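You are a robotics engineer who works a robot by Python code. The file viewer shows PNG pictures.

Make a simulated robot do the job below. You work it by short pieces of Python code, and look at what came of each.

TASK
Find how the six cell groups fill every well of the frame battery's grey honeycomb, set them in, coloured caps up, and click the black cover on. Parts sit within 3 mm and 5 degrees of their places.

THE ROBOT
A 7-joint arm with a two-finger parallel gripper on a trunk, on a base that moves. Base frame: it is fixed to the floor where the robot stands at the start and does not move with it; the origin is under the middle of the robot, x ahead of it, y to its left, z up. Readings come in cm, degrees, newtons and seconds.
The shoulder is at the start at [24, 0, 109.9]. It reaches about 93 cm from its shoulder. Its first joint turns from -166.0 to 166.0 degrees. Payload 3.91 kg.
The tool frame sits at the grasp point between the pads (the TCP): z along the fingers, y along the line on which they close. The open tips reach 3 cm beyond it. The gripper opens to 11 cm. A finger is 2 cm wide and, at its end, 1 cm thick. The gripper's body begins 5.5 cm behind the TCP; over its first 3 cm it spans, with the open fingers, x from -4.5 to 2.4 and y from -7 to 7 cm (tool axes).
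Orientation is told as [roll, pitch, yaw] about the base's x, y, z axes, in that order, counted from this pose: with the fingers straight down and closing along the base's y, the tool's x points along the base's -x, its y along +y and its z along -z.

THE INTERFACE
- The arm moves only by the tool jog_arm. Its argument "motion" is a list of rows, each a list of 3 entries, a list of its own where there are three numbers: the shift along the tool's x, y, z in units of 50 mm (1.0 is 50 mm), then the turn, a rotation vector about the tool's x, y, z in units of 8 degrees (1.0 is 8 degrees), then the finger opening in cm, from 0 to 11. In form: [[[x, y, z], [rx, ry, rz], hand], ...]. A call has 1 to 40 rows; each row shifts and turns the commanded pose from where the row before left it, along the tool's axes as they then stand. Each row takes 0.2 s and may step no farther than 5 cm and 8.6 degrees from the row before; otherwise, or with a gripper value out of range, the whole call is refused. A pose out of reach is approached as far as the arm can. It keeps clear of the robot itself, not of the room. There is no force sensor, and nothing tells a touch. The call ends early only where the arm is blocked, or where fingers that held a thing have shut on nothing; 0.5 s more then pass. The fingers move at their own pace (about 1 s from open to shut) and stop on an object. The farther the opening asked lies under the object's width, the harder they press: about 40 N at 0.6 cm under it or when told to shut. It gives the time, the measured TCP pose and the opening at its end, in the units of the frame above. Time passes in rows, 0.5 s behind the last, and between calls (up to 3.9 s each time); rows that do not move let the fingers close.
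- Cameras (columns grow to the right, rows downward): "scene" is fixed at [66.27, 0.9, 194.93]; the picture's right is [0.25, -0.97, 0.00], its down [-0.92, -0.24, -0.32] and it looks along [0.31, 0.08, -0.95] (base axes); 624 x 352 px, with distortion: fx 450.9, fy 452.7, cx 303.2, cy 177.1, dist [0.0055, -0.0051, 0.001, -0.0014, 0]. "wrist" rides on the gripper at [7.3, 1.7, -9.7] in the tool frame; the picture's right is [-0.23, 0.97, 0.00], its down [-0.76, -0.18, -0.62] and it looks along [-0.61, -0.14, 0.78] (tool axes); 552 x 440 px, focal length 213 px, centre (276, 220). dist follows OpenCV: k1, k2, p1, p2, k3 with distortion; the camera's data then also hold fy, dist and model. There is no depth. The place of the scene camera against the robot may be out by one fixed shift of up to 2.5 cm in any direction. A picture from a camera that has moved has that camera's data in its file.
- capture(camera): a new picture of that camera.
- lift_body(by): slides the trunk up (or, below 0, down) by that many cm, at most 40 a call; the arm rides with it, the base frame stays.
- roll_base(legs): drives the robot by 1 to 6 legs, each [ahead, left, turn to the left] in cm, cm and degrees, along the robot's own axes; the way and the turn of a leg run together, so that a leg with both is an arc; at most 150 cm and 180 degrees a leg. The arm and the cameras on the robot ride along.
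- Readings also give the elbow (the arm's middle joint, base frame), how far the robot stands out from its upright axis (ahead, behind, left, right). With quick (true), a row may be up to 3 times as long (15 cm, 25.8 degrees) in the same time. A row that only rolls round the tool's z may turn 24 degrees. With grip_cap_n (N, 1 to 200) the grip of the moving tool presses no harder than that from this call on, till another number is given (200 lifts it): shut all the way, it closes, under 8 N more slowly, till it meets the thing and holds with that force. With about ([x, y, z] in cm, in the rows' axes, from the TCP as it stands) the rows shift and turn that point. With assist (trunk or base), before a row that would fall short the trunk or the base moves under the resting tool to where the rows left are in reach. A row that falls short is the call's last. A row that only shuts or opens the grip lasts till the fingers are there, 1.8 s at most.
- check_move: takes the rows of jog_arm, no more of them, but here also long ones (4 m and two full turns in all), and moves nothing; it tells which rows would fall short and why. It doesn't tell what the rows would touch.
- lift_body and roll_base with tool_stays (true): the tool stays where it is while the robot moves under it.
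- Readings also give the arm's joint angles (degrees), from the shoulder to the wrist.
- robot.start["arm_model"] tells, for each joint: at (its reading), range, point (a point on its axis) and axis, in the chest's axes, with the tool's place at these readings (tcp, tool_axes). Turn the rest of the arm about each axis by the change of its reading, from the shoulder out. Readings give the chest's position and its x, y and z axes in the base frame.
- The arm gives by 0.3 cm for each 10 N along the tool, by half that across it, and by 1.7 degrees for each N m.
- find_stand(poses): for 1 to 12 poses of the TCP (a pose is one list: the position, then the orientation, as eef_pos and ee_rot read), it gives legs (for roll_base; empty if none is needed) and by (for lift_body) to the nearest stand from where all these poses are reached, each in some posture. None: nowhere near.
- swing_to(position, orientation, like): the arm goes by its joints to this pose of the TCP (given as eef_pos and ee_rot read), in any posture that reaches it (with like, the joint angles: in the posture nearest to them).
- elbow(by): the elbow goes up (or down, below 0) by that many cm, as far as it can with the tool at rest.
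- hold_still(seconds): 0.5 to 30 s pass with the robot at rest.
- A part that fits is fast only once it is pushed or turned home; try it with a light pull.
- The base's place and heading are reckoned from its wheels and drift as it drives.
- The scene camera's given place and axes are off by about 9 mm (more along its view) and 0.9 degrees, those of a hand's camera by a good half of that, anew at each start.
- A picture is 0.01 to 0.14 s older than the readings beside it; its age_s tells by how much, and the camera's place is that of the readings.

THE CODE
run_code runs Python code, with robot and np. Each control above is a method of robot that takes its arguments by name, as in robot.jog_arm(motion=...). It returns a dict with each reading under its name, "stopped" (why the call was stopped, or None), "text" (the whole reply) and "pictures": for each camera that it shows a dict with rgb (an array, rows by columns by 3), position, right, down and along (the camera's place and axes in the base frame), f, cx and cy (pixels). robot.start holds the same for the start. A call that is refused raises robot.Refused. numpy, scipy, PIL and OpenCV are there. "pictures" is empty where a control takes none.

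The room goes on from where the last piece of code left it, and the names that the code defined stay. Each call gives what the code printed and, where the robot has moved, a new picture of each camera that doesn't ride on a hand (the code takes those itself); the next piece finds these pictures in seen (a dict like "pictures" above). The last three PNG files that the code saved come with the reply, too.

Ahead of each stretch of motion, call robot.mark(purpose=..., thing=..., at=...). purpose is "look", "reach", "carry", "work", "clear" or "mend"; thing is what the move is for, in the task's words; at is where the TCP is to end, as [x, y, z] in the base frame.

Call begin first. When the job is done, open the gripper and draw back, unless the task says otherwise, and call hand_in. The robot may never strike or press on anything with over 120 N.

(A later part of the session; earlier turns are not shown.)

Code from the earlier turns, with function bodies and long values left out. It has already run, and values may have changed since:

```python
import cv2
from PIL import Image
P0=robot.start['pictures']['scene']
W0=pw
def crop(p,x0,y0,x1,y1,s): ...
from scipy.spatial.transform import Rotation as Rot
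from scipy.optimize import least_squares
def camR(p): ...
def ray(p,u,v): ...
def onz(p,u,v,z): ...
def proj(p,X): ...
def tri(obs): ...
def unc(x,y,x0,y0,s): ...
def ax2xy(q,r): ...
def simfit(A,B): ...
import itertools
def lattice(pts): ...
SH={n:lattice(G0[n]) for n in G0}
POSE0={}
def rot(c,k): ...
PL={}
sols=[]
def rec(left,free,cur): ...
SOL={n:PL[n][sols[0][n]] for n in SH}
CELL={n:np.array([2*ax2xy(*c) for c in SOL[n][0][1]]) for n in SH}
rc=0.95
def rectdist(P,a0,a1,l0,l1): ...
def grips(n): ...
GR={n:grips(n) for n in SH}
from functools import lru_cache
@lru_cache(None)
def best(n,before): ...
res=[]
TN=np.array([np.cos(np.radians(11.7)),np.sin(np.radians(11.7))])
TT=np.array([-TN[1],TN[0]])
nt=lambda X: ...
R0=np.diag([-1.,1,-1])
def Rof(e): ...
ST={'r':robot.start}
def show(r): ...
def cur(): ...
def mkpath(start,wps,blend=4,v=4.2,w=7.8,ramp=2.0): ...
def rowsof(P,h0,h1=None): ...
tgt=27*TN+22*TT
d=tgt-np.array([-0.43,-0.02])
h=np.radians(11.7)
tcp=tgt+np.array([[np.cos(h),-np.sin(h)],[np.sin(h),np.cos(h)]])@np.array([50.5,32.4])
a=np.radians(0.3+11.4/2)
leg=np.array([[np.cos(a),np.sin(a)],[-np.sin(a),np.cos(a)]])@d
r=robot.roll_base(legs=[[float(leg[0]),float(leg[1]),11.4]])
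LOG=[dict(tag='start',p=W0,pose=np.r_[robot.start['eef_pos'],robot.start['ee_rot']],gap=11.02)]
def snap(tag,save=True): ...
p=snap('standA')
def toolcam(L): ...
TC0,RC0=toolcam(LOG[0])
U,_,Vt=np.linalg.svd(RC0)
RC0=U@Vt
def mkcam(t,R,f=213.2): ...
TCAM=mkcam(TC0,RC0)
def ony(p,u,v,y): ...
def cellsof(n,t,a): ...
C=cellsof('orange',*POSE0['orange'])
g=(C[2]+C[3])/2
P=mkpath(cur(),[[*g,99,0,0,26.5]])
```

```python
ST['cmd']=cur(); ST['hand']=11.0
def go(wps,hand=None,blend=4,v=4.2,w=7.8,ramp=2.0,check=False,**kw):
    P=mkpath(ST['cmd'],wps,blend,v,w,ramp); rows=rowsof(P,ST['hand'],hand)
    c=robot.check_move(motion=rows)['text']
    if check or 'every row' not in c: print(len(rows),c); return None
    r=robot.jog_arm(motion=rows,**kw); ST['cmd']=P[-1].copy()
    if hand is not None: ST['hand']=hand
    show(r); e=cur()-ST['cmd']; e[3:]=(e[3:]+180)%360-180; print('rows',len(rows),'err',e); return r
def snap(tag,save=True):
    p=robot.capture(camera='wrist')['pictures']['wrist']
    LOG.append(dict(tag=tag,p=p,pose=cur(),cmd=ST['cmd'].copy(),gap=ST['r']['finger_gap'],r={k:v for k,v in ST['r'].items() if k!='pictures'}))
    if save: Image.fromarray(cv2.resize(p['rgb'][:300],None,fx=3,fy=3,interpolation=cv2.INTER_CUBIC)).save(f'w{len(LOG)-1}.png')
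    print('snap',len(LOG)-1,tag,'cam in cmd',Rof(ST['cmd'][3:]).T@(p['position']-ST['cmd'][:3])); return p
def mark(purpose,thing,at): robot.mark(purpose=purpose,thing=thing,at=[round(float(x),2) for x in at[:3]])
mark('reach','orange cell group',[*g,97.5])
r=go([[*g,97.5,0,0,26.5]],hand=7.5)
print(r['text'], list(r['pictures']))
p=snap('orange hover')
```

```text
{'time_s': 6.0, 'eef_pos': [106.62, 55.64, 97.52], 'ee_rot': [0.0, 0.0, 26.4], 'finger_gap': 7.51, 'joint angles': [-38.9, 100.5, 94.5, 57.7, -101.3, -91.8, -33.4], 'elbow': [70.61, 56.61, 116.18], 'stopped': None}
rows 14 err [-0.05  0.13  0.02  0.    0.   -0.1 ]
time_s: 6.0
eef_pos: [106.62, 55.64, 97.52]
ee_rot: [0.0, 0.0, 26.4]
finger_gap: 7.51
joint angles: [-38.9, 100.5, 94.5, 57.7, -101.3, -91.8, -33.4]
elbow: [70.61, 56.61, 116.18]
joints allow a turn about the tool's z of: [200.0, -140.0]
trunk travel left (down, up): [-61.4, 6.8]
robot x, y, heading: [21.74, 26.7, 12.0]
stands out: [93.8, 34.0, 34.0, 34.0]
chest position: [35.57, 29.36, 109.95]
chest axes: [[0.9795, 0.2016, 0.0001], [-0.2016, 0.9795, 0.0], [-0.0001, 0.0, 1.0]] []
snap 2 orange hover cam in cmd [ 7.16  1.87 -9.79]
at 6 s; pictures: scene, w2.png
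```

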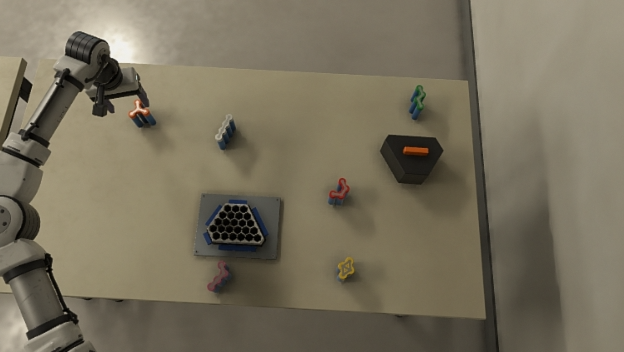

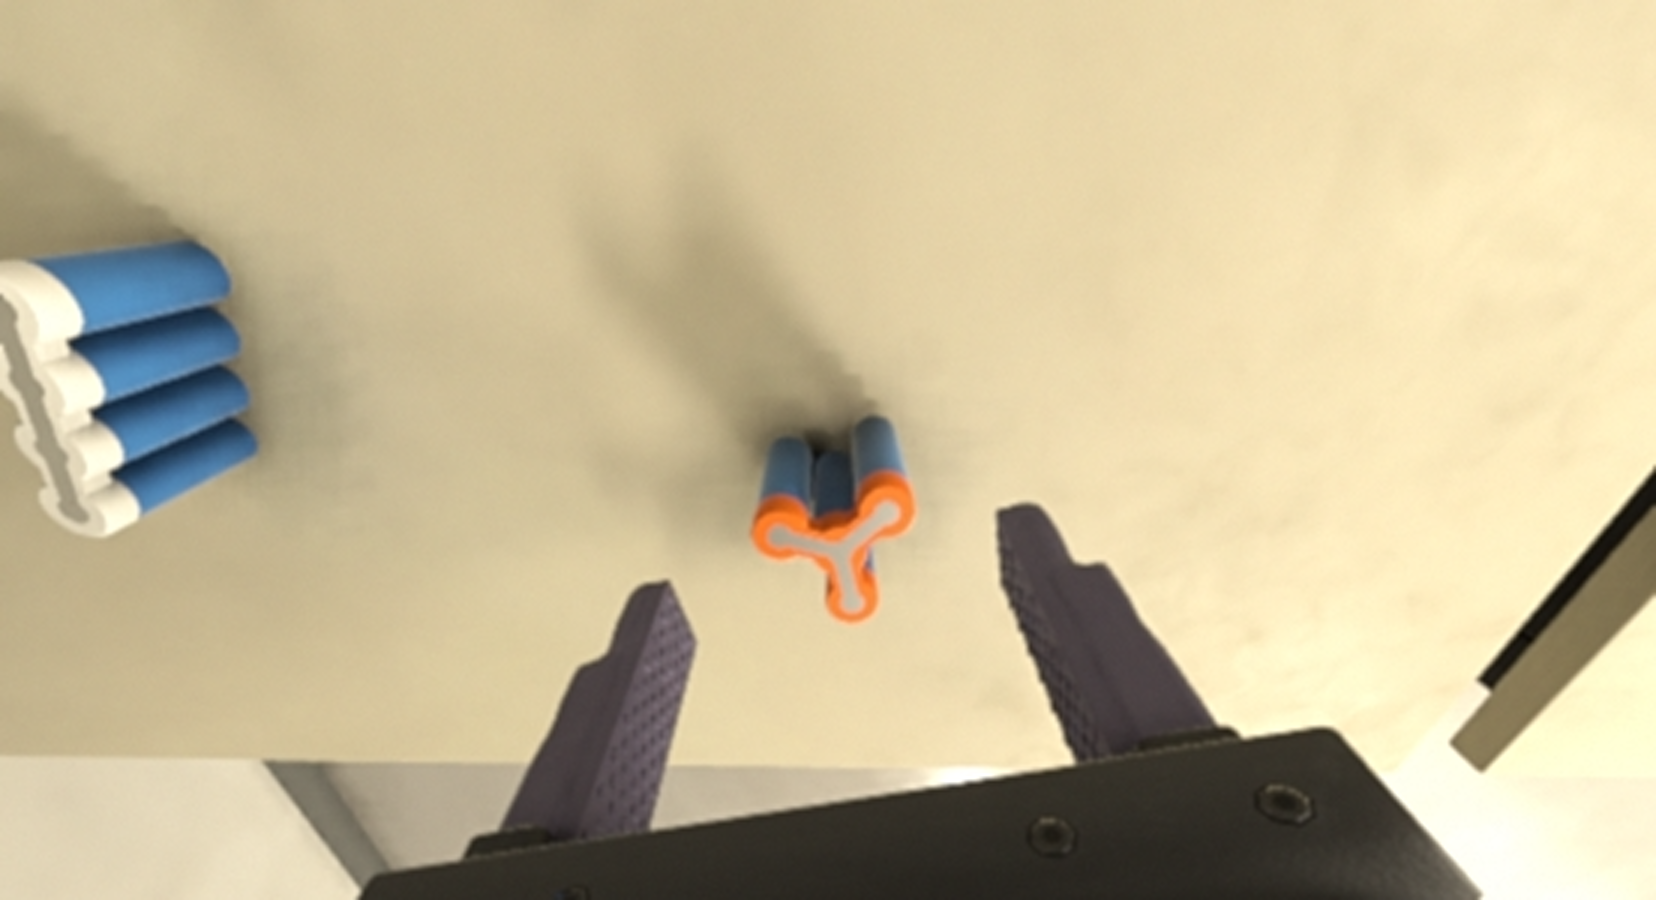

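```python
p=LOG[2]['p']
Image.fromarray(crop(p,195,125,375,230,9)).save('a.png')
Image.fromarray(crop(p,0,70,110,190,9)).save('b.png')
S2=seen['scene']
Image.fromarray(crop(S2,70,45,170,135,10)).save('c.png')
```

```text
at 6 s; pictures: a.png, b.png, c.png
```

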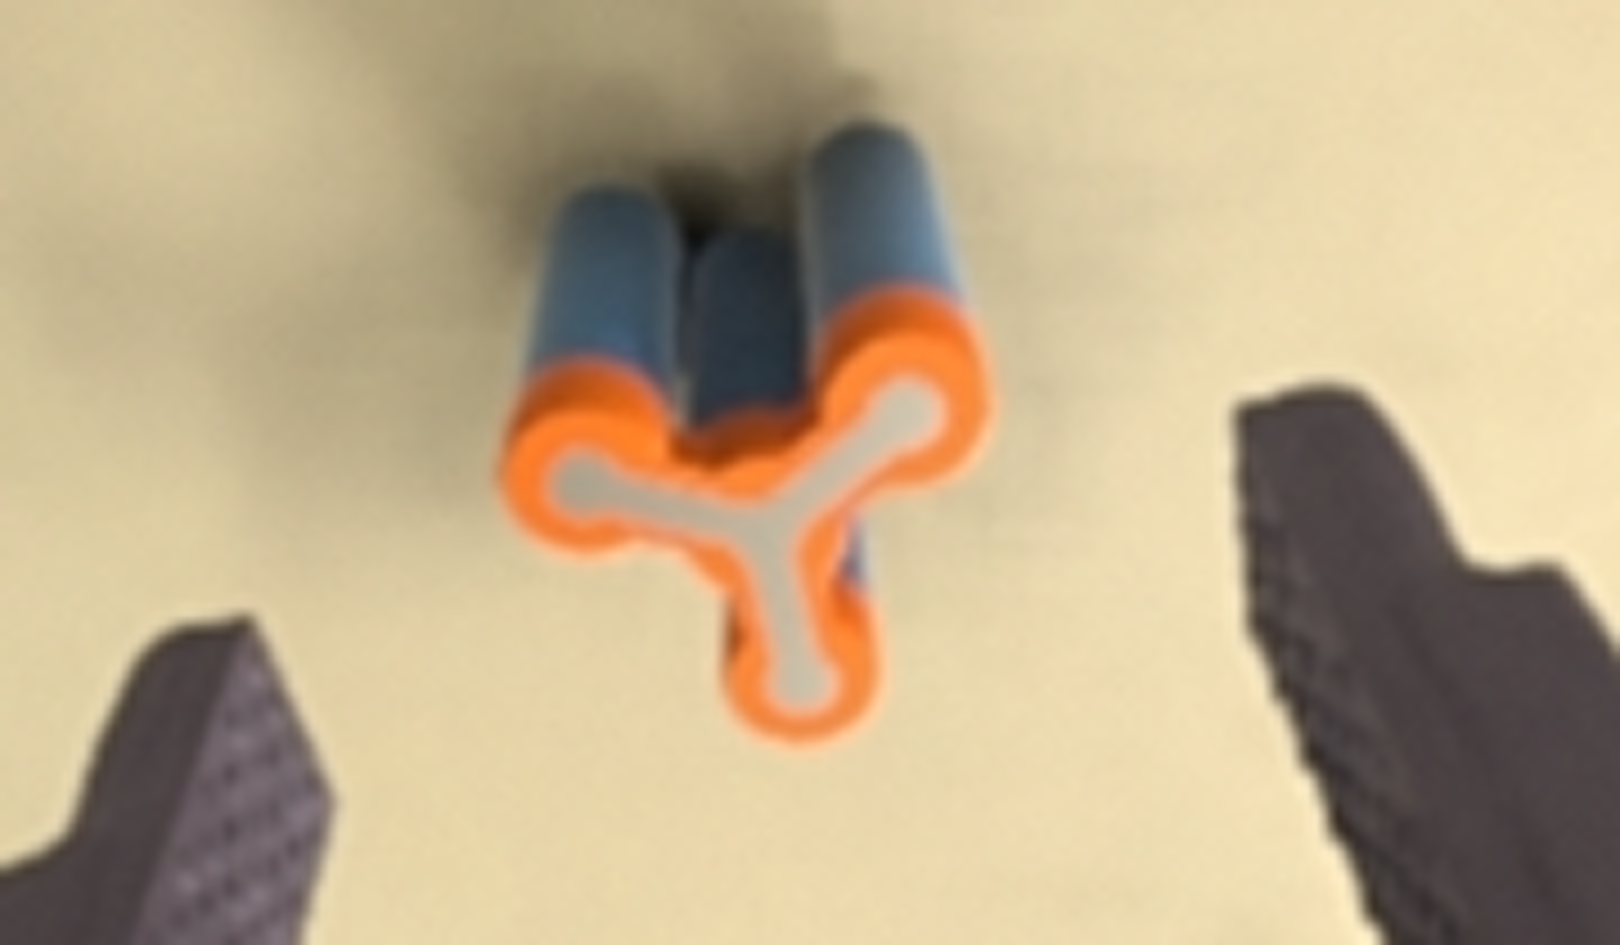

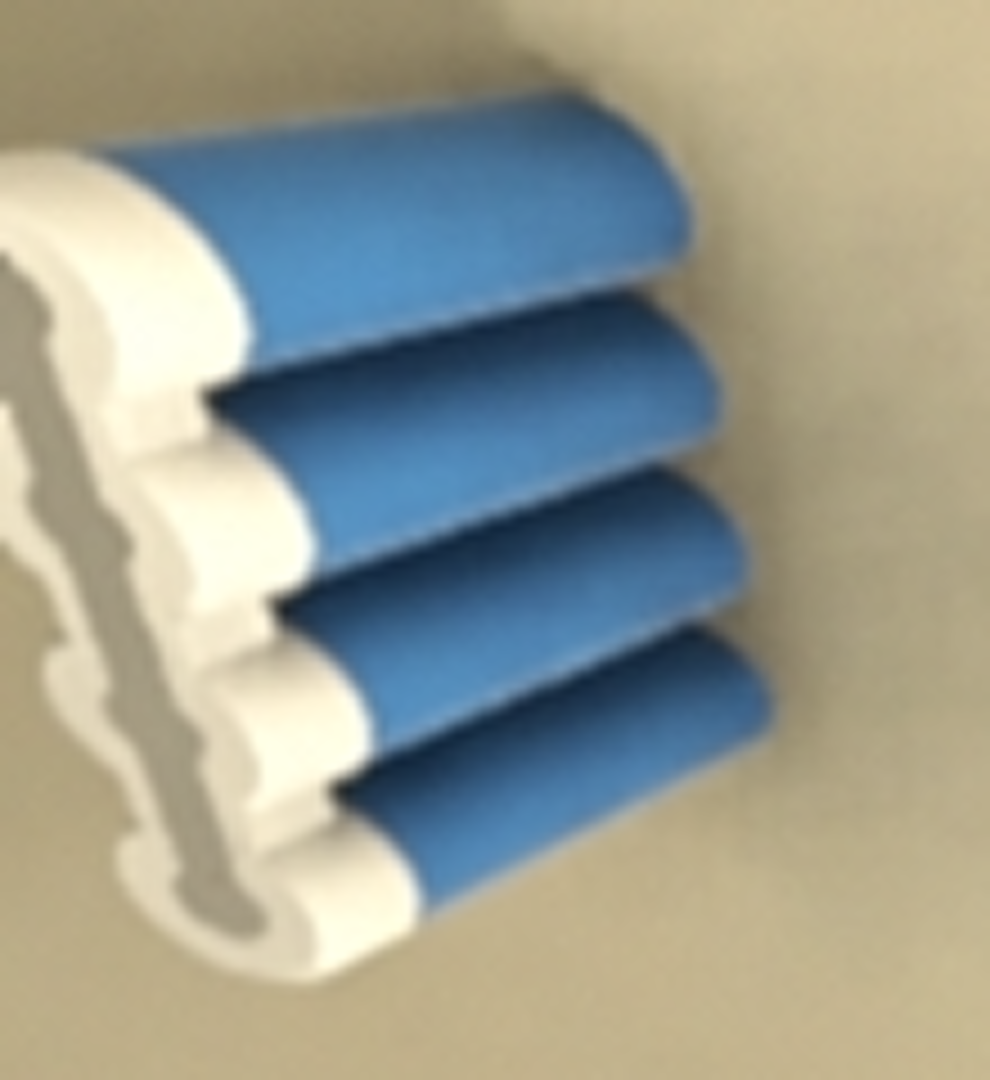

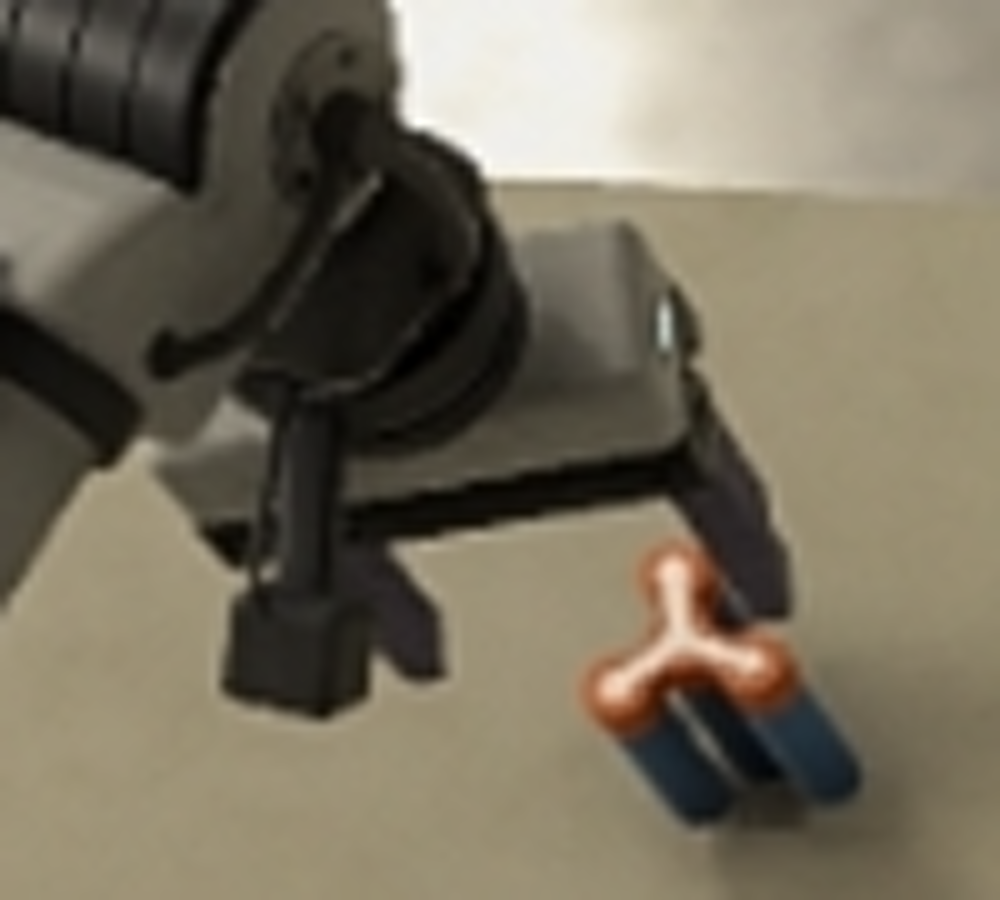

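```python
FO=[(unc(492,126,130,180,7),1,-5.51),(unc(569,270,130,180,7),-1,-5.51),(unc(100,137,345,145,7),1,5.51),(unc(100,310,345,145,7),-1,5.51),
(unc(250,612,195,125,9),1,-3.755),(unc(338,800,195,125,9),-1,-3.755),(unc(1232,408,195,125,9),1,3.755),(unc(1250,625,195,125,9),-1,3.755)]
TN0=np.array([7.25,1.75,-9.7])
def camof(x): return mkcam(TN0+x[:3],Rot.from_rotvec(np.radians(x[3:6])).as_matrix()@RC0)
def fres(x):
    c=camof(x)
    e=[(proj(c,[s*x[6],y,x[7]])[0]-uv)/.4 for uv,s,y in FO]
    return np.r_[np.ravel(e),x[:3]/.4,x[3:6]/.4,(x[6]-1)/.1,(x[7]-3)/.05]
o=least_squares(fres,np.r_[np.zeros(6),1,3]); print(o.x,o.fun*.4); XC=o.x; TCAM=camof(XC)
for uv in [unc(1475,568,195,125,9),unc(1558,563,195,125,9),unc(1365,390,195,125,9)]:
    oo,d=ray(TCAM,*uv); print(oo+d*(o.x[6]-oo[0])/d[0])
obs=np.array([unc(*q,195,125,9) for q in [(765,525),(802,683),(909,410),(583,482)]])
def f(x): return (proj(TCAM,(np.c_[cellsof('orange',x[:2],x[3]),[x[2]]*4]-ST['cmd'][:3])@Rof(ST['cmd'][3:]))-obs).ravel()
o=least_squares(f,[107.5,56,90,26]); print(o.x,o.fun)
```

```text
[ 0.4  -0.08 -0.16  0.01  0.06  0.1   0.94  3.  ] [-0.21  0.01 -0.25 -0.29  0.23 -0.18  0.06  0.16  0.44  0.15  0.15  0.2  -0.2  -0.06 -0.25  0.01  0.4  -0.08 -0.16  0.01  0.06  0.1  -0.25  0.02]
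[0.94 4.69 0.33]
[0.94 5.13 0.21]
[0.94 4.67 2.84]
[108.72  56.19  89.12  26.44] [-0.04  0.41  0.15 -0.12 -0.07 -0.03 -0.03 -0.26]
at 6 s; pictures: none, as the robot has not moved
```

```python
C=cellsof('orange',o.x[:2],o.x[3]); g=(C[2]+C[3])/2; print(g)
mark('reach','orange cell group',[*g,90.4])
r=go([[*g,93.3,0,0,26.5]])
p=snap('orange near',False)
Image.fromarray(crop(p,195,125,375,250,8)).save('a.png')
```

```text
[107.83  55.74]
{'time_s': 7.1, 'eef_pos': [107.95, 55.91, 93.28], 'ee_rot': [0.0, -0.1, 26.4], 'finger_gap': 7.51, 'joint angles': [-37.0, 97.2, 97.0, 55.0, -99.9, -88.3, -32.1], 'elbow': [71.82, 56.0, 114.07], 'stopped': None}
rows 3 err [ 0.12  0.17 -0.02  0.   -0.1  -0.1 ]
snap 3 orange near cam in cmd [ 7.25  2.   -9.62]
at 7 s; pictures: scene, a.png
```

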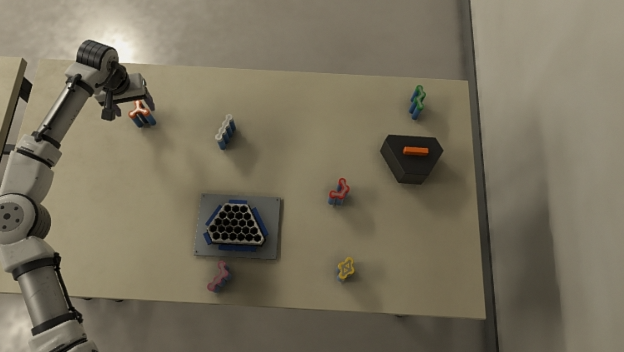

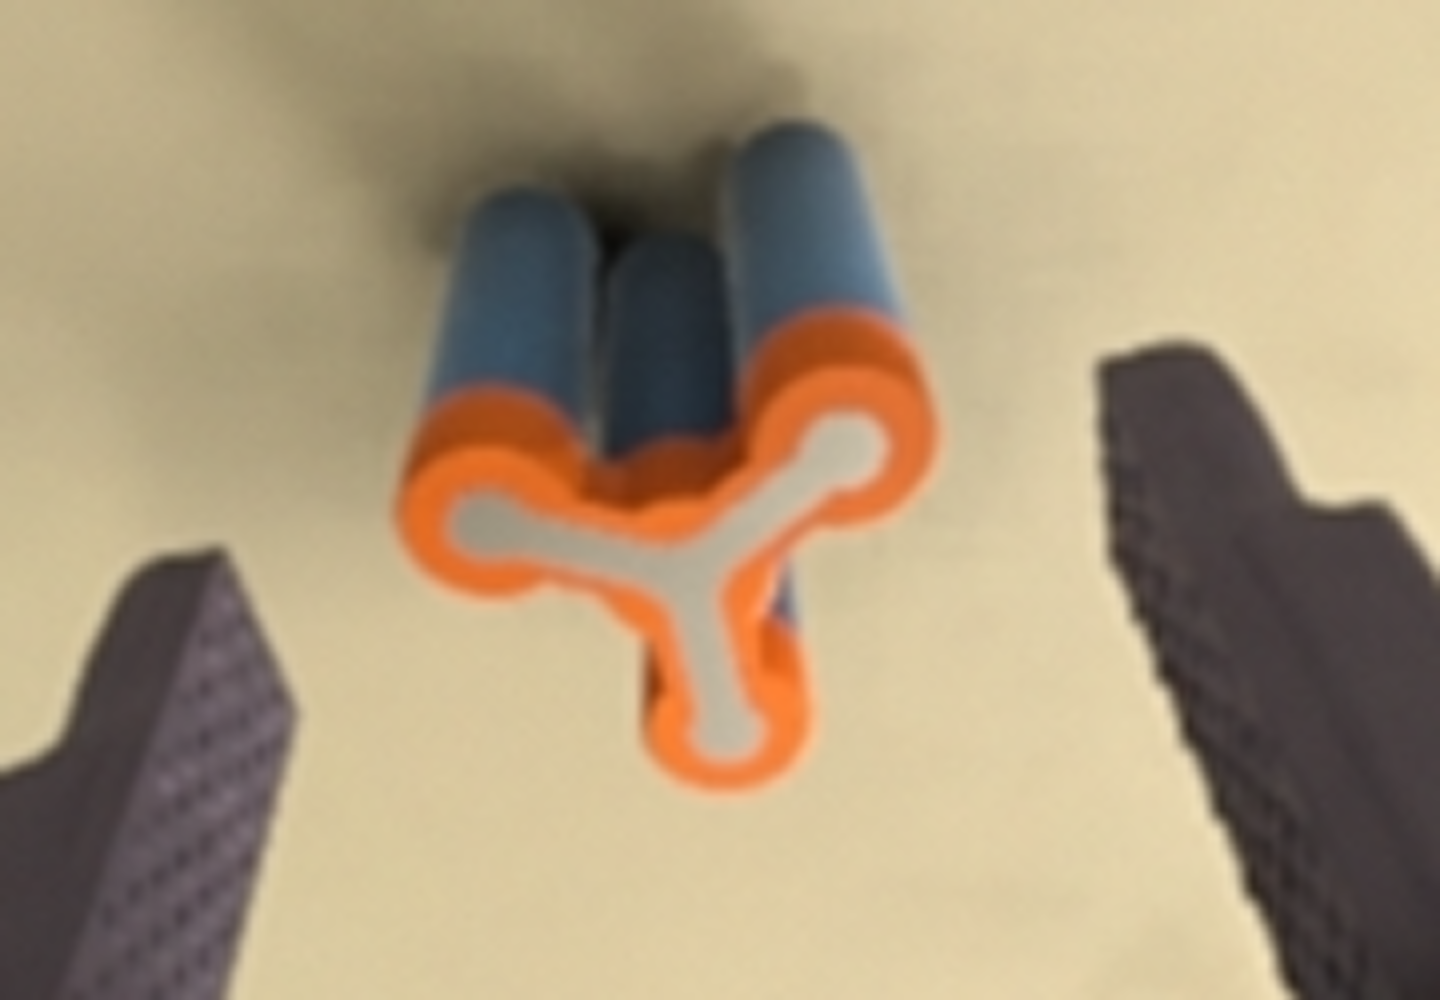

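```python
from scipy.ndimage import map_coordinates
GEO=dict(p=2.0,r=0.83,hc=1.2,H=6.6,rm=0.4)
def cells0(n): return np.array([GEO['p']*ax2xy(*k) for k in SH[n]])
def Tm(x):
    T=np.eye(4); T[:3,:3]=Rot.from_euler('xyz',x[3:6],degrees=True).as_matrix(); T[:3,3]=x[:3]; return T
def Tz(x):
    "pose with tilts about the outer x, y axes"
    T=np.eye(4); T[:3,:3]=Rot.from_euler('zxy',[x[5],x[3],x[4]],degrees=True).as_matrix(); T[:3,3]=x[:3]; return T
def unTz(T):
    e=Rot.from_matrix(T[:3,:3]).as_euler('zxy',degrees=True); return np.r_[T[:3,3],e[1],e[2],e[0]]
def Ttool(c):
    T=np.eye(4); T[:3,:3]=Rof(c[3:]); T[:3,3]=c[:3]; return T
ap=lambda T,X:np.atleast_2d(X)@T[:3,:3].T+T[:3,3]
inv=np.linalg.inv
def wcam(c,tc=None):
    tc=tc or TCAM; T=Ttool(c); return mkcam(ap(T,tc['position'])[0],T[:3,:3]@camR(tc),tc['f'])
def hit_cyl(o,X,c,r,z0,z1):
    d=X-o; oc=o[:2]-c; a=(d[:,:2]**2).sum(1); b=d[:,:2]@oc; cc=oc@oc-r*r; D=b*b-a*cc
    s=np.sqrt(np.maximum(D,0)); t0=(-b-s)/a; t1=(-b+s)/a
    ta=(z0-o[2])/d[:,2]; tb=(z1-o[2])/d[:,2]
    lo=np.maximum(t0,np.minimum(ta,tb)); hi=np.minimum(t1,np.maximum(ta,tb))
    return (D>0)&(lo<hi)&(lo<1)&(hi>0)
def hit_box(o,X,a,b):
    d=X-o; ta=(np.array(a)-o)/d; tb=(np.array(b)-o)/d
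    lo=np.minimum(ta,tb).max(1); hi=np.maximum(ta,tb).min(1); return (lo<hi)&(lo<1)&(hi>0)
def hand_occ(L,Xw):
    X=ap(inv(Ttool(L['cmd'])),Xw); o=TCAM['position']; g=L['gap']/2; m=.12
    h=np.zeros(len(X),bool)
    for s in (1,-1):
        h|=hit_box(o,X,[-1-m,s*(g-m),-6],[1+m,s*(g+1+m),3+m])|hit_box(o,X,[-1-m,s*g,-6],[1+m,s*(g+1.8),.4])
    uv=proj(TCAM,X)
    return h|(uv[:,1]>290-(uv[:,0]-124)*49/318-3)|(uv[:,0]<4)|(uv[:,0]>547)|(uv[:,1]<4)
def piece_occ(cam,Xw,n,T,m=.12):
    Ti=inv(T); o=ap(Ti,cam['position'])[0]; X=ap(Ti,Xw); h=np.zeros(len(X),bool); C=cells0(n)
    for c in C: h|=hit_cyl(o,X,c,GEO['r']+m,-GEO['H']-m,m)
    for a,b in itertools.combinations(C,2):
        if np.linalg.norm(a-b)<2.3: h|=hit_cyl(o,X,(a+b)/2,.5+m,-GEO['hc']-m,m)
    return h
def piece_samples(n,o):
    C=cells0(n); S=[]
    for i,c in enumerate(C):
        nb=[np.arctan2(*(d-c)[::-1]) for d in C if .1<np.linalg.norm(d-c)<2.3]
        ac=np.arctan2(*(o[:2]-c)[::-1]); dd=np.linalg.norm(o[:2]-c); al=np.arccos(min(1,GEO['r']/dd))
        for a in np.radians(np.arange(0,360,12)):
            da=min(abs(np.angle(np.exp(1j*(a-b)))) for b in nb); fr=abs(np.angle(np.exp(1j*(a-ac))))<al-.15
            if da>.85: S.append((i,a,0,0))
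            if da>1.15 and round(np.degrees(a))%24==0: S.append((i,a,4,0))
            if fr and da>.85: S.append((i,a,1,0))
            if fr: S.append((i,a,2,0))
        for s in (1,-1):
            for f in np.linspace(.28,.95,12): S.append((i,ac+s*al,3,f))
    return np.array(S)
def piece_pts(n,S,G):
    C=np.array([G['p']*ax2xy(*k) for k in SH[n]])[S[:,0].astype(int)]; a=S[:,1]; k=S[:,2]
    r=np.where(k==4,G['rm'],np.where(k>=2,G.get('rb',G['r']),G['r'])); z=np.select([k==1,k==2,k==3,k==4],[-G['hc'],-G['H'],-G['H']*S[:,3],0.02],0)
    X=np.c_[C+r[:,None]*np.c_[np.cos(a),np.sin(a)],z]
    t=np.where((k==3)[:,None],[0,0,1.],np.c_[-np.sin(a),np.cos(a),0*a]); return X,t
def find_edges(img,uv,nr,rng,thr=6):
    s=np.arange(-rng-.5,rng+.51,.25); Q=uv[:,None]+s[None,:,None]*nr[:,None]
    I=np.stack([map_coordinates(img[...,c].astype(float),[Q[...,1],Q[...,0]],order=3,mode='nearest') for c in range(3)],-1)
    g=np.linalg.norm(I[:,4:]-I[:,:-4],axis=2); s=s[2:-2]
    j=np.argmax(g*np.exp(-.5*(s/(rng*1.2))**2),1); out=np.zeros(len(uv)); ok=np.zeros(len(uv),bool)
    for i,k in enumerate(j):
        while 0<k<len(s)-1 and max(g[i,k-1],g[i,k+1])>g[i,k]: k+=1 if g[i,k+1]>g[i,k-1] else -1
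        if 0<k<len(s)-1 and g[i,k]>thr:
            a,b,c=g[i,k-1:k+2]; out[i]=s[k]+.25*.5*(a-c)/(a-2*b+c-1e-9); ok[i]=True
    return uv+out[:,None]*nr,ok
def normals(cam,X,t):
    uv=proj(cam,X); d=proj(cam,X+.01*t)-uv; d/=np.linalg.norm(d,axis=1)[:,None]; return uv,np.c_[d[:,1],-d[:,0]]
def piece_obs(L,n,T,rng,others=(),zmin=-99,cam=None):
    cam=cam or wcam(L['cmd']); S=piece_samples(n,ap(inv(T),cam['position'])[0]); X,t=piece_pts(n,S,GEO); Xw=ap(T,X)
    v=~(hand_occ(L,Xw)|piece_occ(cam,Xw,n,T,-.06))&(Xw[:,2]>zmin)
    for m,To in others: v&=~piece_occ(cam,Xw,m,To)
    S=S[v]; uv,nr=normals(cam,Xw[v],t[v]@T[:3,:3].T); e,ok=find_edges(L['p']['rgb'],uv,nr,rng)
    return S[ok],e[ok],nr[ok]
def fit_piece(L,n,x0,free=(0,1,2,5),gfree=(),others=(),rngs=(4,3,2,1.5,1.5),zmin=-99,quiet=False):
    x=np.array(x0,float); cam=wcam(L['cmd']); free=list(free)
    for rng in rngs:
        S,e,nr=piece_obs(L,n,Tz(x),rng,others,zmin)
        def f(y):
            xx=x.copy(); xx[free]=y[:len(free)]; G={**GEO,**dict(zip(gfree,y[len(free):]))}
            return ((proj(cam,ap(Tz(xx),piece_pts(n,S,G)[0]))-e)*nr).sum(1)
        o=least_squares(f,np.r_[x[free],[GEO[k] for k in gfree]],loss='soft_l1',f_scale=.3)
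        x[free]=o.x[:len(free)]; GEO.update({k:float(v) for k,v in zip(gfree,o.x[len(free):])})
    if not quiet: print(n,x,'n',len(S),'mad',np.median(abs(o.fun)).round(2),{k:round(GEO[k],3) for k in gfree})
    return x,proj(cam,ap(Tz(x),piece_pts(n,S,GEO)[0]))
def overlay(L,sets,name='a.png',box=None,W=1300):
    A=np.vstack(sets)
    if box is None: box=[max(0,int(A[:,0].min())-15),max(0,int(A[:,1].min())-12),min(552,int(A[:,0].max())+15),min(440,int(A[:,1].max())+12)]
    s=max(2,min(10,W//(box[2]-box[0]),1100//(box[3]-box[1]))); im=crop(L['p'],*box,s).copy()
    for uv,c in zip(sets,[(0,255,0),(255,0,255),(0,255,255),(255,0,0),(0,0,255),(255,255,0),(0,0,0)]*2):
        for u,v in uv: cv2.circle(im,(int(round((u-box[0]+.5)*s-.5)),int(round((v-box[1]+.5)*s-.5))),2,c,-1)
    Image.fromarray(im).save(name)
GEO['rb']=.81
for i in (2,3):
    x,uv=fit_piece(LOG[i],'orange',[108.72,56.19,89.12,0,0,26.4],gfree=('r','rb','hc','H','rm'))
    overlay(LOG[i],[uv],f'a{i}.png',W=900)
    fit_piece(LOG[i],'orange',x,free=range(6))
    fit_piece(LOG[i],'orange',x,free=range(6),gfree=('r','rb','hc','H','rm'))
```

```text
orange [109.09  56.24  88.47   0.     0.    26.72] n 209 mad 0.22 {'r': 0.889, 'rb': 0.882, 'hc': 1.278, 'H': 6.867, 'rm': 0.461}
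orange [109.09  56.27  88.46  -0.45  -0.17  26.48] n 208 mad 0.21 {}
orange [109.07  56.27  88.49  -0.32  -0.9   26.41] n 207 mad 0.19 {'r': 0.877, 'rb': 0.89, 'hc': 1.312, 'H': 7.088, 'rm': 0.455}
orange [109.1   56.22  88.54   0.     0.    26.86] n 207 mad 0.2 {'r': 0.874, 'rb': 0.889, 'hc': 1.291, 'H': 6.899, 'rm': 0.438}
orange [109.09  56.23  88.55  -0.41  -0.17  26.63] n 207 mad 0.19 {}
orange [109.09  56.24  88.54  -0.38  -0.28  26.61] n 207 mad 0.19 {'r': 0.874, 'rb': 0.892, 'hc': 1.291, 'H': 6.934, 'rm': 0.441}
at 7 s; pictures: a2.png, a3.png
```

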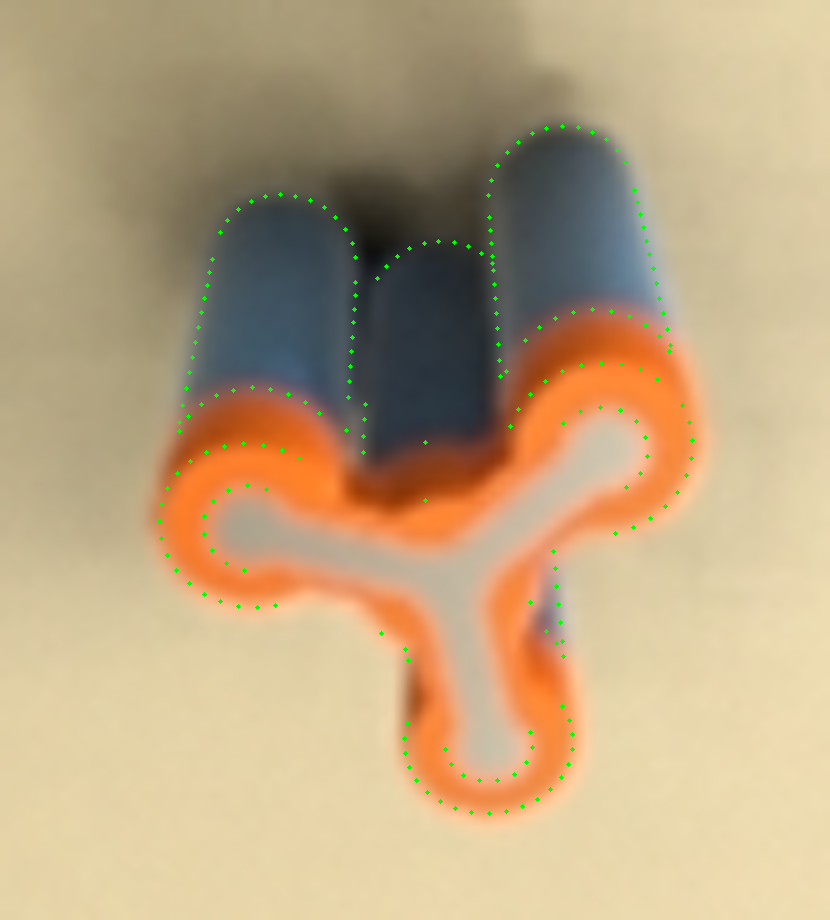

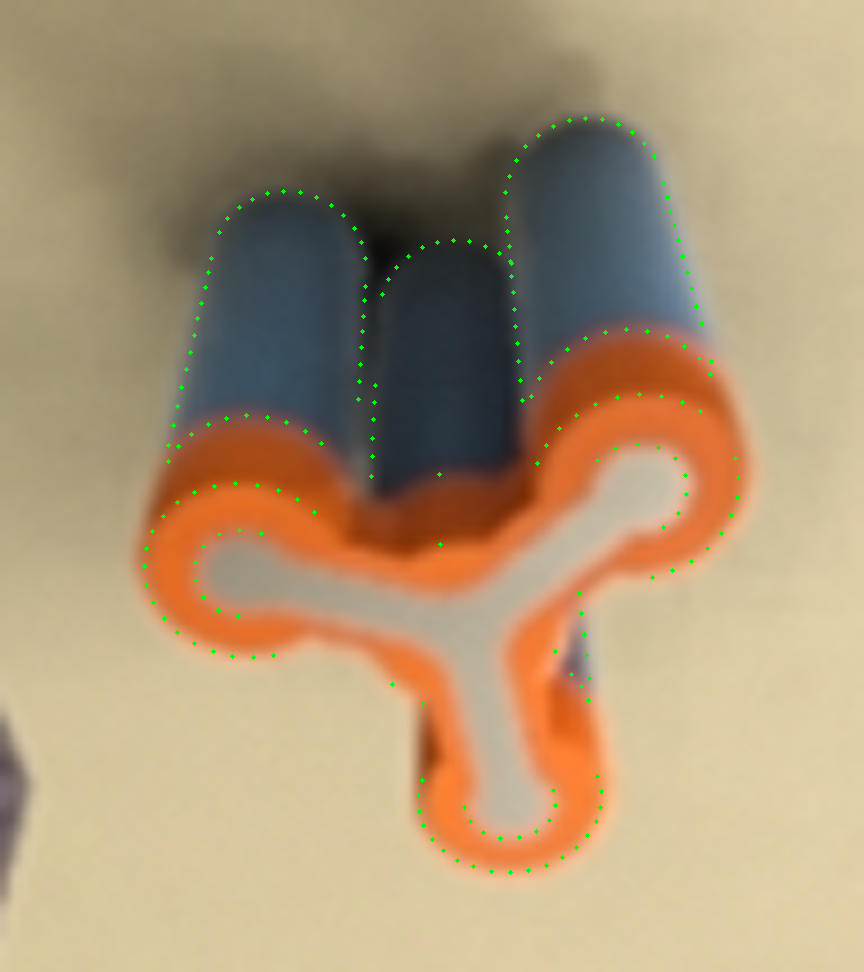

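```python
Image.fromarray(np.hstack([crop(LOG[2]['p'],0,70,100,200,7),crop(LOG[3]['p'],0,70,100,200,7)])).save('a.png')
Image.fromarray(crop(LOG[1]['p'],0,145,150,260,10)).save('b.png')
LOG[0]['cmd']=LOG[0]['pose']; LOG[1]['cmd']=LOG[1]['pose']
x0=np.r_[POSE0['white'][0]+[1.4,.2],88.5,0,0,POSE0['white'][1]]
c=wcam(LOG[2]['cmd']); a=onz(c,*unc(220,908,0,70,9),88.5); b=onz(c,*unc(80,520,0,70,9),88.5); print(a,b,np.linalg.norm(a-b))
x0=np.r_[b[:2]-(a-b)[:2]/2,88.5,0,0,np.degrees(np.arctan2(*(a-b)[1::-1]))]
for i in (2,3):
    x0,uv=fit_piece(LOG[i],'white',x0)
    if i==2: overlay(LOG[i],[uv],'c.png',W=900)
```

```text
[113.3  32.2  88.5] [109.14  32.83  88.5 ] 4.211050030438707
white [107.2   33.14  88.61   0.     0.    -7.74] n 196 mad 0.34 {}
white [107.1   33.49  89.05   0.     0.    -8.24] n 85 mad 0.2 {}
at 7 s; pictures: a.png, b.png, c.png
```

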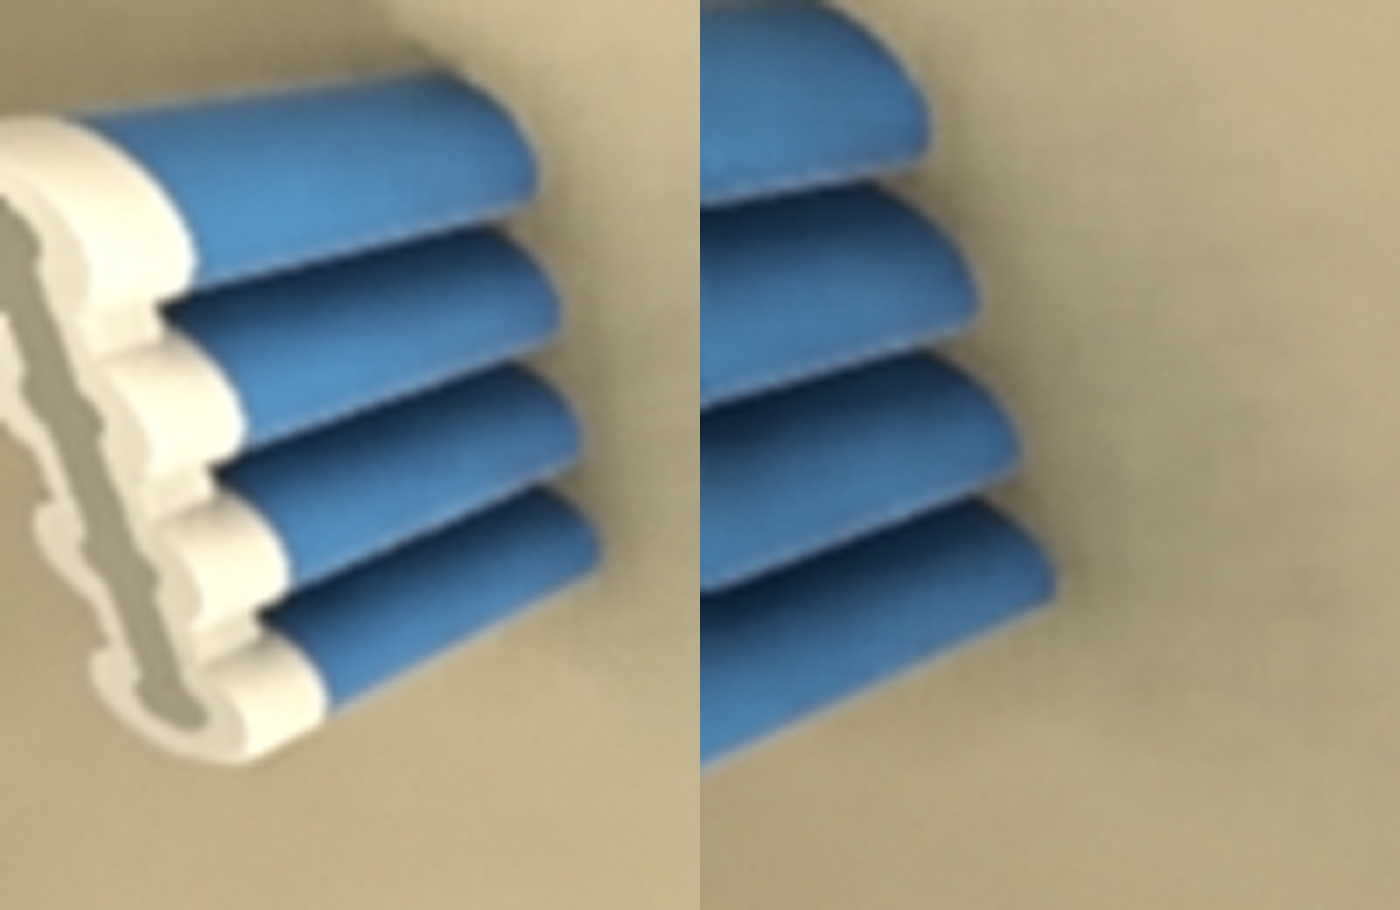

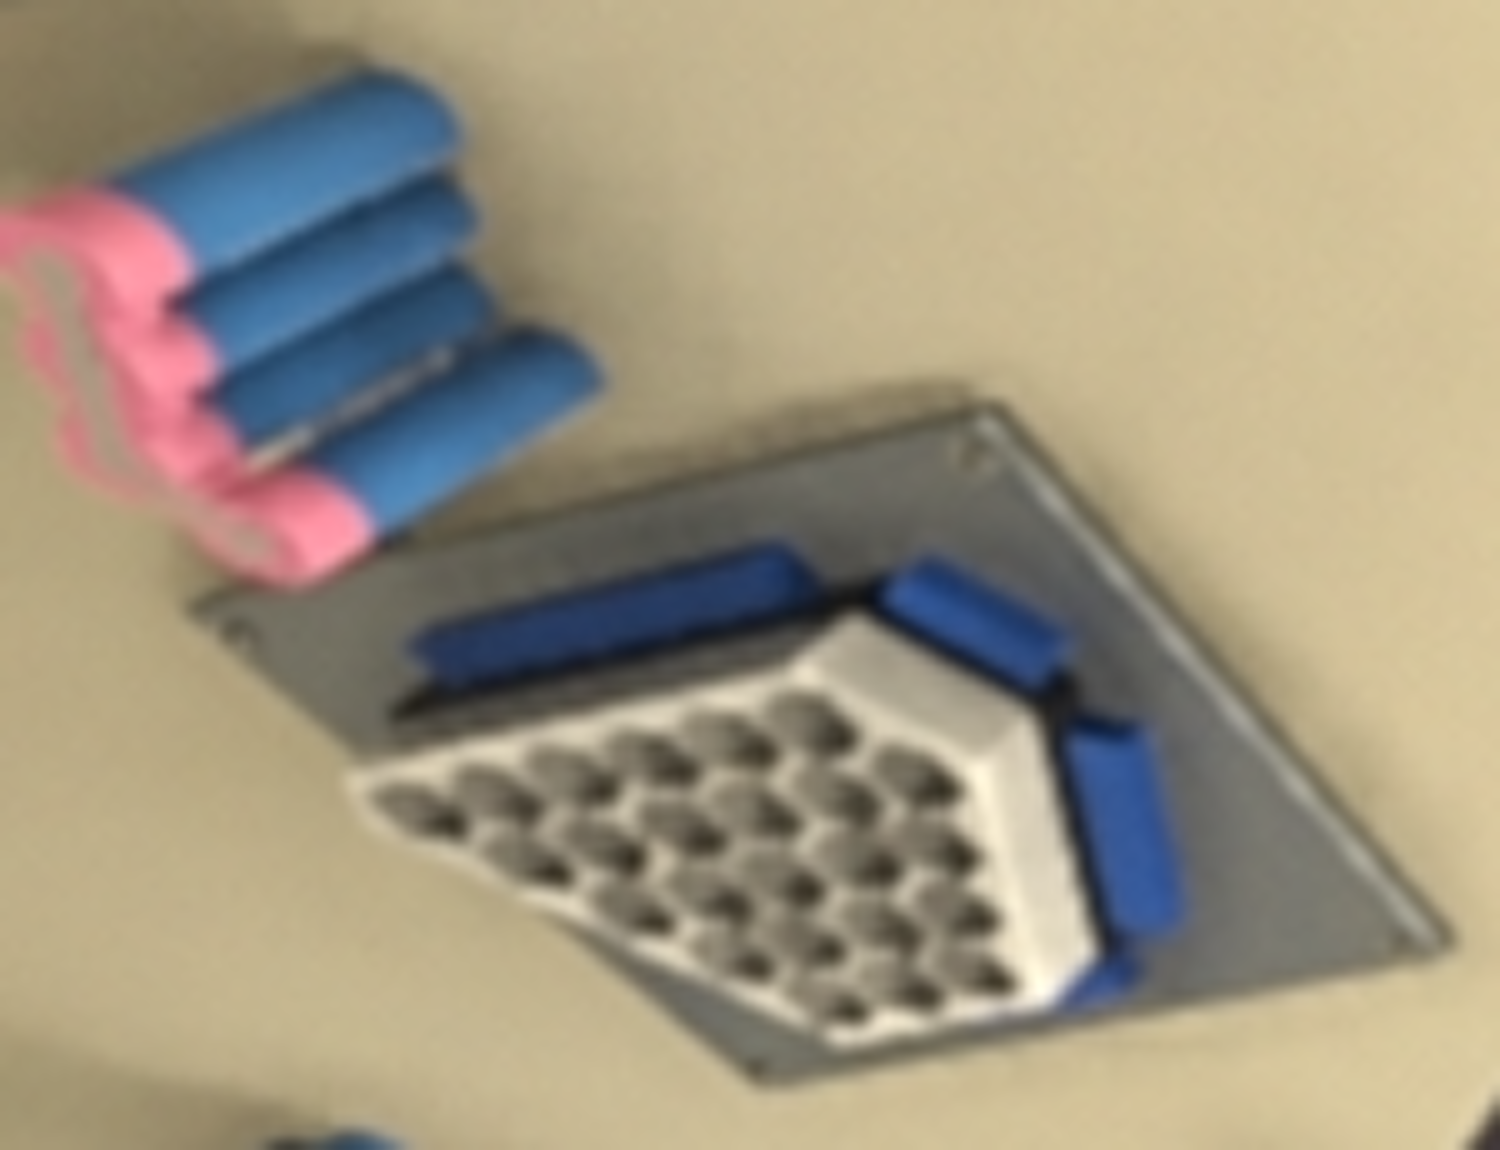

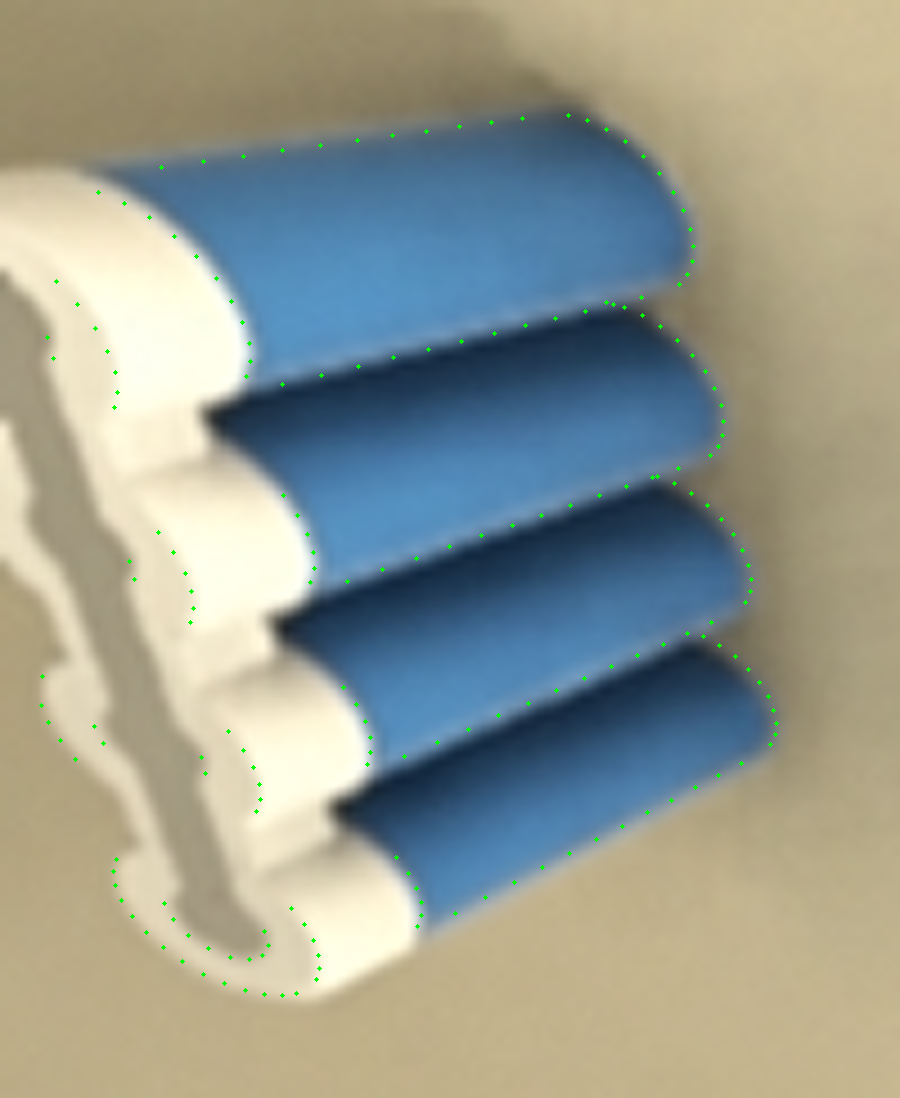

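```python
PX={'orange':np.array([109.09,56.23,88.55,0,0,26.6]),'white':np.array([107.2,33.14,88.6,0,0,-7.7])}
c0,c1=wcam(LOG[0]['cmd']),wcam(LOG[1]['cmd'])
a=tri([(c0,*unc(463,541,215,200,10)),(c1,*unc(238,540,0,145,10))]); b=tri([(c0,*unc(428,362,215,200,10)),(c1,*unc(52,268,0,145,10))]); print(a,b,np.linalg.norm(a[0]-b[0])/7**.5)
w0=tri([(c0,*unc(695,600,215,200,10)),(c1,*unc(812,722,0,145,10))]); w5=tri([(c0,*unc(335,712,215,200,10)),(c1,*unc(422,813,0,145,10))]); print(w0,w5,np.linalg.norm(w0[0]-w5[0])/5)
print('plate',tri([(c0,*unc(818,358,215,200,10)),(c1,*unc(970,455,0,145,10))]))
PX['pink']=np.r_[b[0],0,0,-26.7]
loc={}
for i,n in [(0,'pink'),(1,'pink'),(2,'white'),(3,'white'),(2,'orange'),(3,'orange')]:
    loc[i,n]=fit_piece(LOG[i],n,PX[n],rngs=(2,1.5,1.5))[0]
OB={k:piece_obs(LOG[k[0]],k[1],Tz(loc[k]),1.5) for k in loc}
gk=['p','r','rb','hc','H','rm']; names=['orange','white','pink']
def f(y):
    G=dict(zip(gk,y[:6])); xc=y[6:14]; tc=camof(xc); z=y[14]; pp=y[15:24].reshape(3,3); dv=y[24:].reshape(4,6)
    R=[fres(xc),(dv/np.array([[.4,.4,.1,.05,.05,.3],[.05]*3+[.05]*3,[.05]*6,[.05]*6])).ravel()]
    for (i,n),(S,e,nr) in OB.items():
        q=pp[names.index(n)]; cam=wcam(LOG[i]['cmd']+dv[i],tc)
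        d=((proj(cam,ap(Tz([q[0],q[1],z,0,0,q[2]]),piece_pts(n,S,G)[0]))-e)*nr).sum(1)
        R.append(d/np.sqrt(np.sqrt(1+(d/.3)**2))/.6)
    return np.concatenate(R)
y0=np.r_[[GEO[k] for k in gk],XC,88.6,np.ravel([PX[n][[0,1,5]] for n in names]),np.zeros(24)]
o=least_squares(f,y0); sd=np.sqrt(np.diag(inv(o.jac.T@o.jac)))
print(o.x[:6].round(3).tolist(),sd[:6].round(3).tolist());print(o.x[6:15],sd[6:15]);print(o.x[15:24]);print(o.x[24:].reshape(4,6))
```

```text
(array([75.68, 22.91, 89.44]), [np.float64(0.0), np.float64(0.0)]) (array([70.55, 23.59, 89.22]), [np.float64(0.0), np.float64(0.0)]) 1.9584965225082065
(array([82.43, 26.82, 86.17]), [np.float64(0.02), np.float64(0.02)]) (array([84.76, 16.63, 86.03]), [np.float64(0.02), np.float64(0.02)]) 2.0892959123061816
plate (array([77.73, 30.95, 83.35]), [np.float64(0.02), np.float64(0.02)])
pink [ 71.03  23.39  88.97   0.     0.   -26.56] n 172 mad 0.39 {}
pink [ 70.92  22.74  88.73   0.     0.   -26.61] n 211 mad 0.31 {}
white [107.2   33.14  88.61   0.     0.    -7.74] n 196 mad 0.34 {}
white [107.1   33.49  89.05   0.     0.    -8.24] n 85 mad 0.2 {}
orange [109.09  56.25  88.48   0.     0.    26.63] n 209 mad 0.26 {}
orange [109.12  56.22  88.52   0.     0.    26.86] n 207 mad 0.2 {}
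[2.016, 0.87, 0.901, 1.281, 6.874, 0.434] [0.016, 0.009, 0.008, 0.019, 0.048, 0.01]
[ 0.38 -0.22 -0.2  -0.44  0.21 -0.12  0.94  3.   88.5 ] [0.03 0.04 0.06 0.09 0.1  0.13 0.01 0.05 0.15]
[109.07  56.27  26.82 107.24  33.18  -7.61  70.91  23.16 -26.53]
[[-0.29 -0.35 -0.04  0.01  0.01 -0.12]
 [ 0.    0.01 -0.    0.01 -0.01  0.  ]
 [ 0.03 -0.02  0.01 -0.01  0.01  0.01]
 [-0.03  0.02  0.    0.01 -0.01 -0.01]]
at 7 s; pictures: none, as the robot has not moved
```

```python
GEO.update(dict(zip(gk,map(float,o.x[:6])))); XC=o.x[6:14].copy(); TCAM=camof(XC); ZT=float(o.x[14])
for n,q in zip(names,o.x[15:24].reshape(3,3)): PX[n]=np.array([q[0],q[1],ZT,0,0,q[2]])
def wcells(n,x): return ap(Tz(x),np.c_[cells0(n),np.zeros(4)])
def grip(h,**kw):
    r=robot.jog_arm(motion=[[[0,0,0],[0,0,0],float(h)]],**kw); ST['hand']=h; show(r); return r
C=wcells('orange',PX['orange']); g=(C[2]+C[3])[:2]/2; print(g)
mark('reach','orange cell group',[*g,89.3])
r=go([[*g,92,0,0,26.8],[*g,89.3,0,0,26.8]],v=2.5)
p=snap('orange open',False)
r=grip(0,grip_cap_n=25)
p=snap('orange gripped',False)
Image.fromarray(np.hstack([crop(LOG[-2]['p'],205,125,365,280,5),crop(p,205,125,365,280,5)])).save('a.png')
for L in LOG[-2:]:
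    fit_piece(L,'orange',PX['orange']); x,uv=fit_piece(L,'orange',PX['orange'],free=range(6))
overlay(LOG[-1],[uv],'b.png')
```

```text
[108.17  55.81]
{'time_s': 8.2, 'eef_pos': [108.17, 55.86, 89.27], 'ee_rot': [-0.1, -0.2, 27.0], 'finger_gap': 7.51, 'joint angles': [-36.2, 93.7, 97.6, 53.7, -97.4, -85.9, -32.3], 'elbow': [72.0, 55.84, 111.5], 'stopped': None}
rows 4 err [-0.    0.05 -0.03 -0.1  -0.2   0.2 ]
snap 4 orange open cam in cmd [ 7.21  1.82 -9.58]
{'time_s': 9.6, 'eef_pos': [108.16, 55.87, 89.26], 'ee_rot': [-0.1, -0.2, 27.0], 'finger_gap': 5.34, 'joint angles': [-36.3, 93.7, 97.6, 53.8, -97.4, -85.8, -32.3], 'elbow': [72.0, 55.84, 111.5], 'stopped': None}
snap 5 orange gripped cam in cmd [ 7.22  1.85 -9.57]
orange [108.97  56.37  88.5    0.     0.    26.6 ] n 205 mad 0.21 {}
orange [108.99  56.37  88.49  -0.04   0.23  26.63] n 206 mad 0.19 {}
orange [109.06  56.23  88.58   0.     0.    27.71] n 199 mad 0.25 {}
orange [109.08  56.23  88.56   0.01   0.36  27.78] n 198 mad 0.21 {}
at 10 s; pictures: scene, a.png, b.png
```

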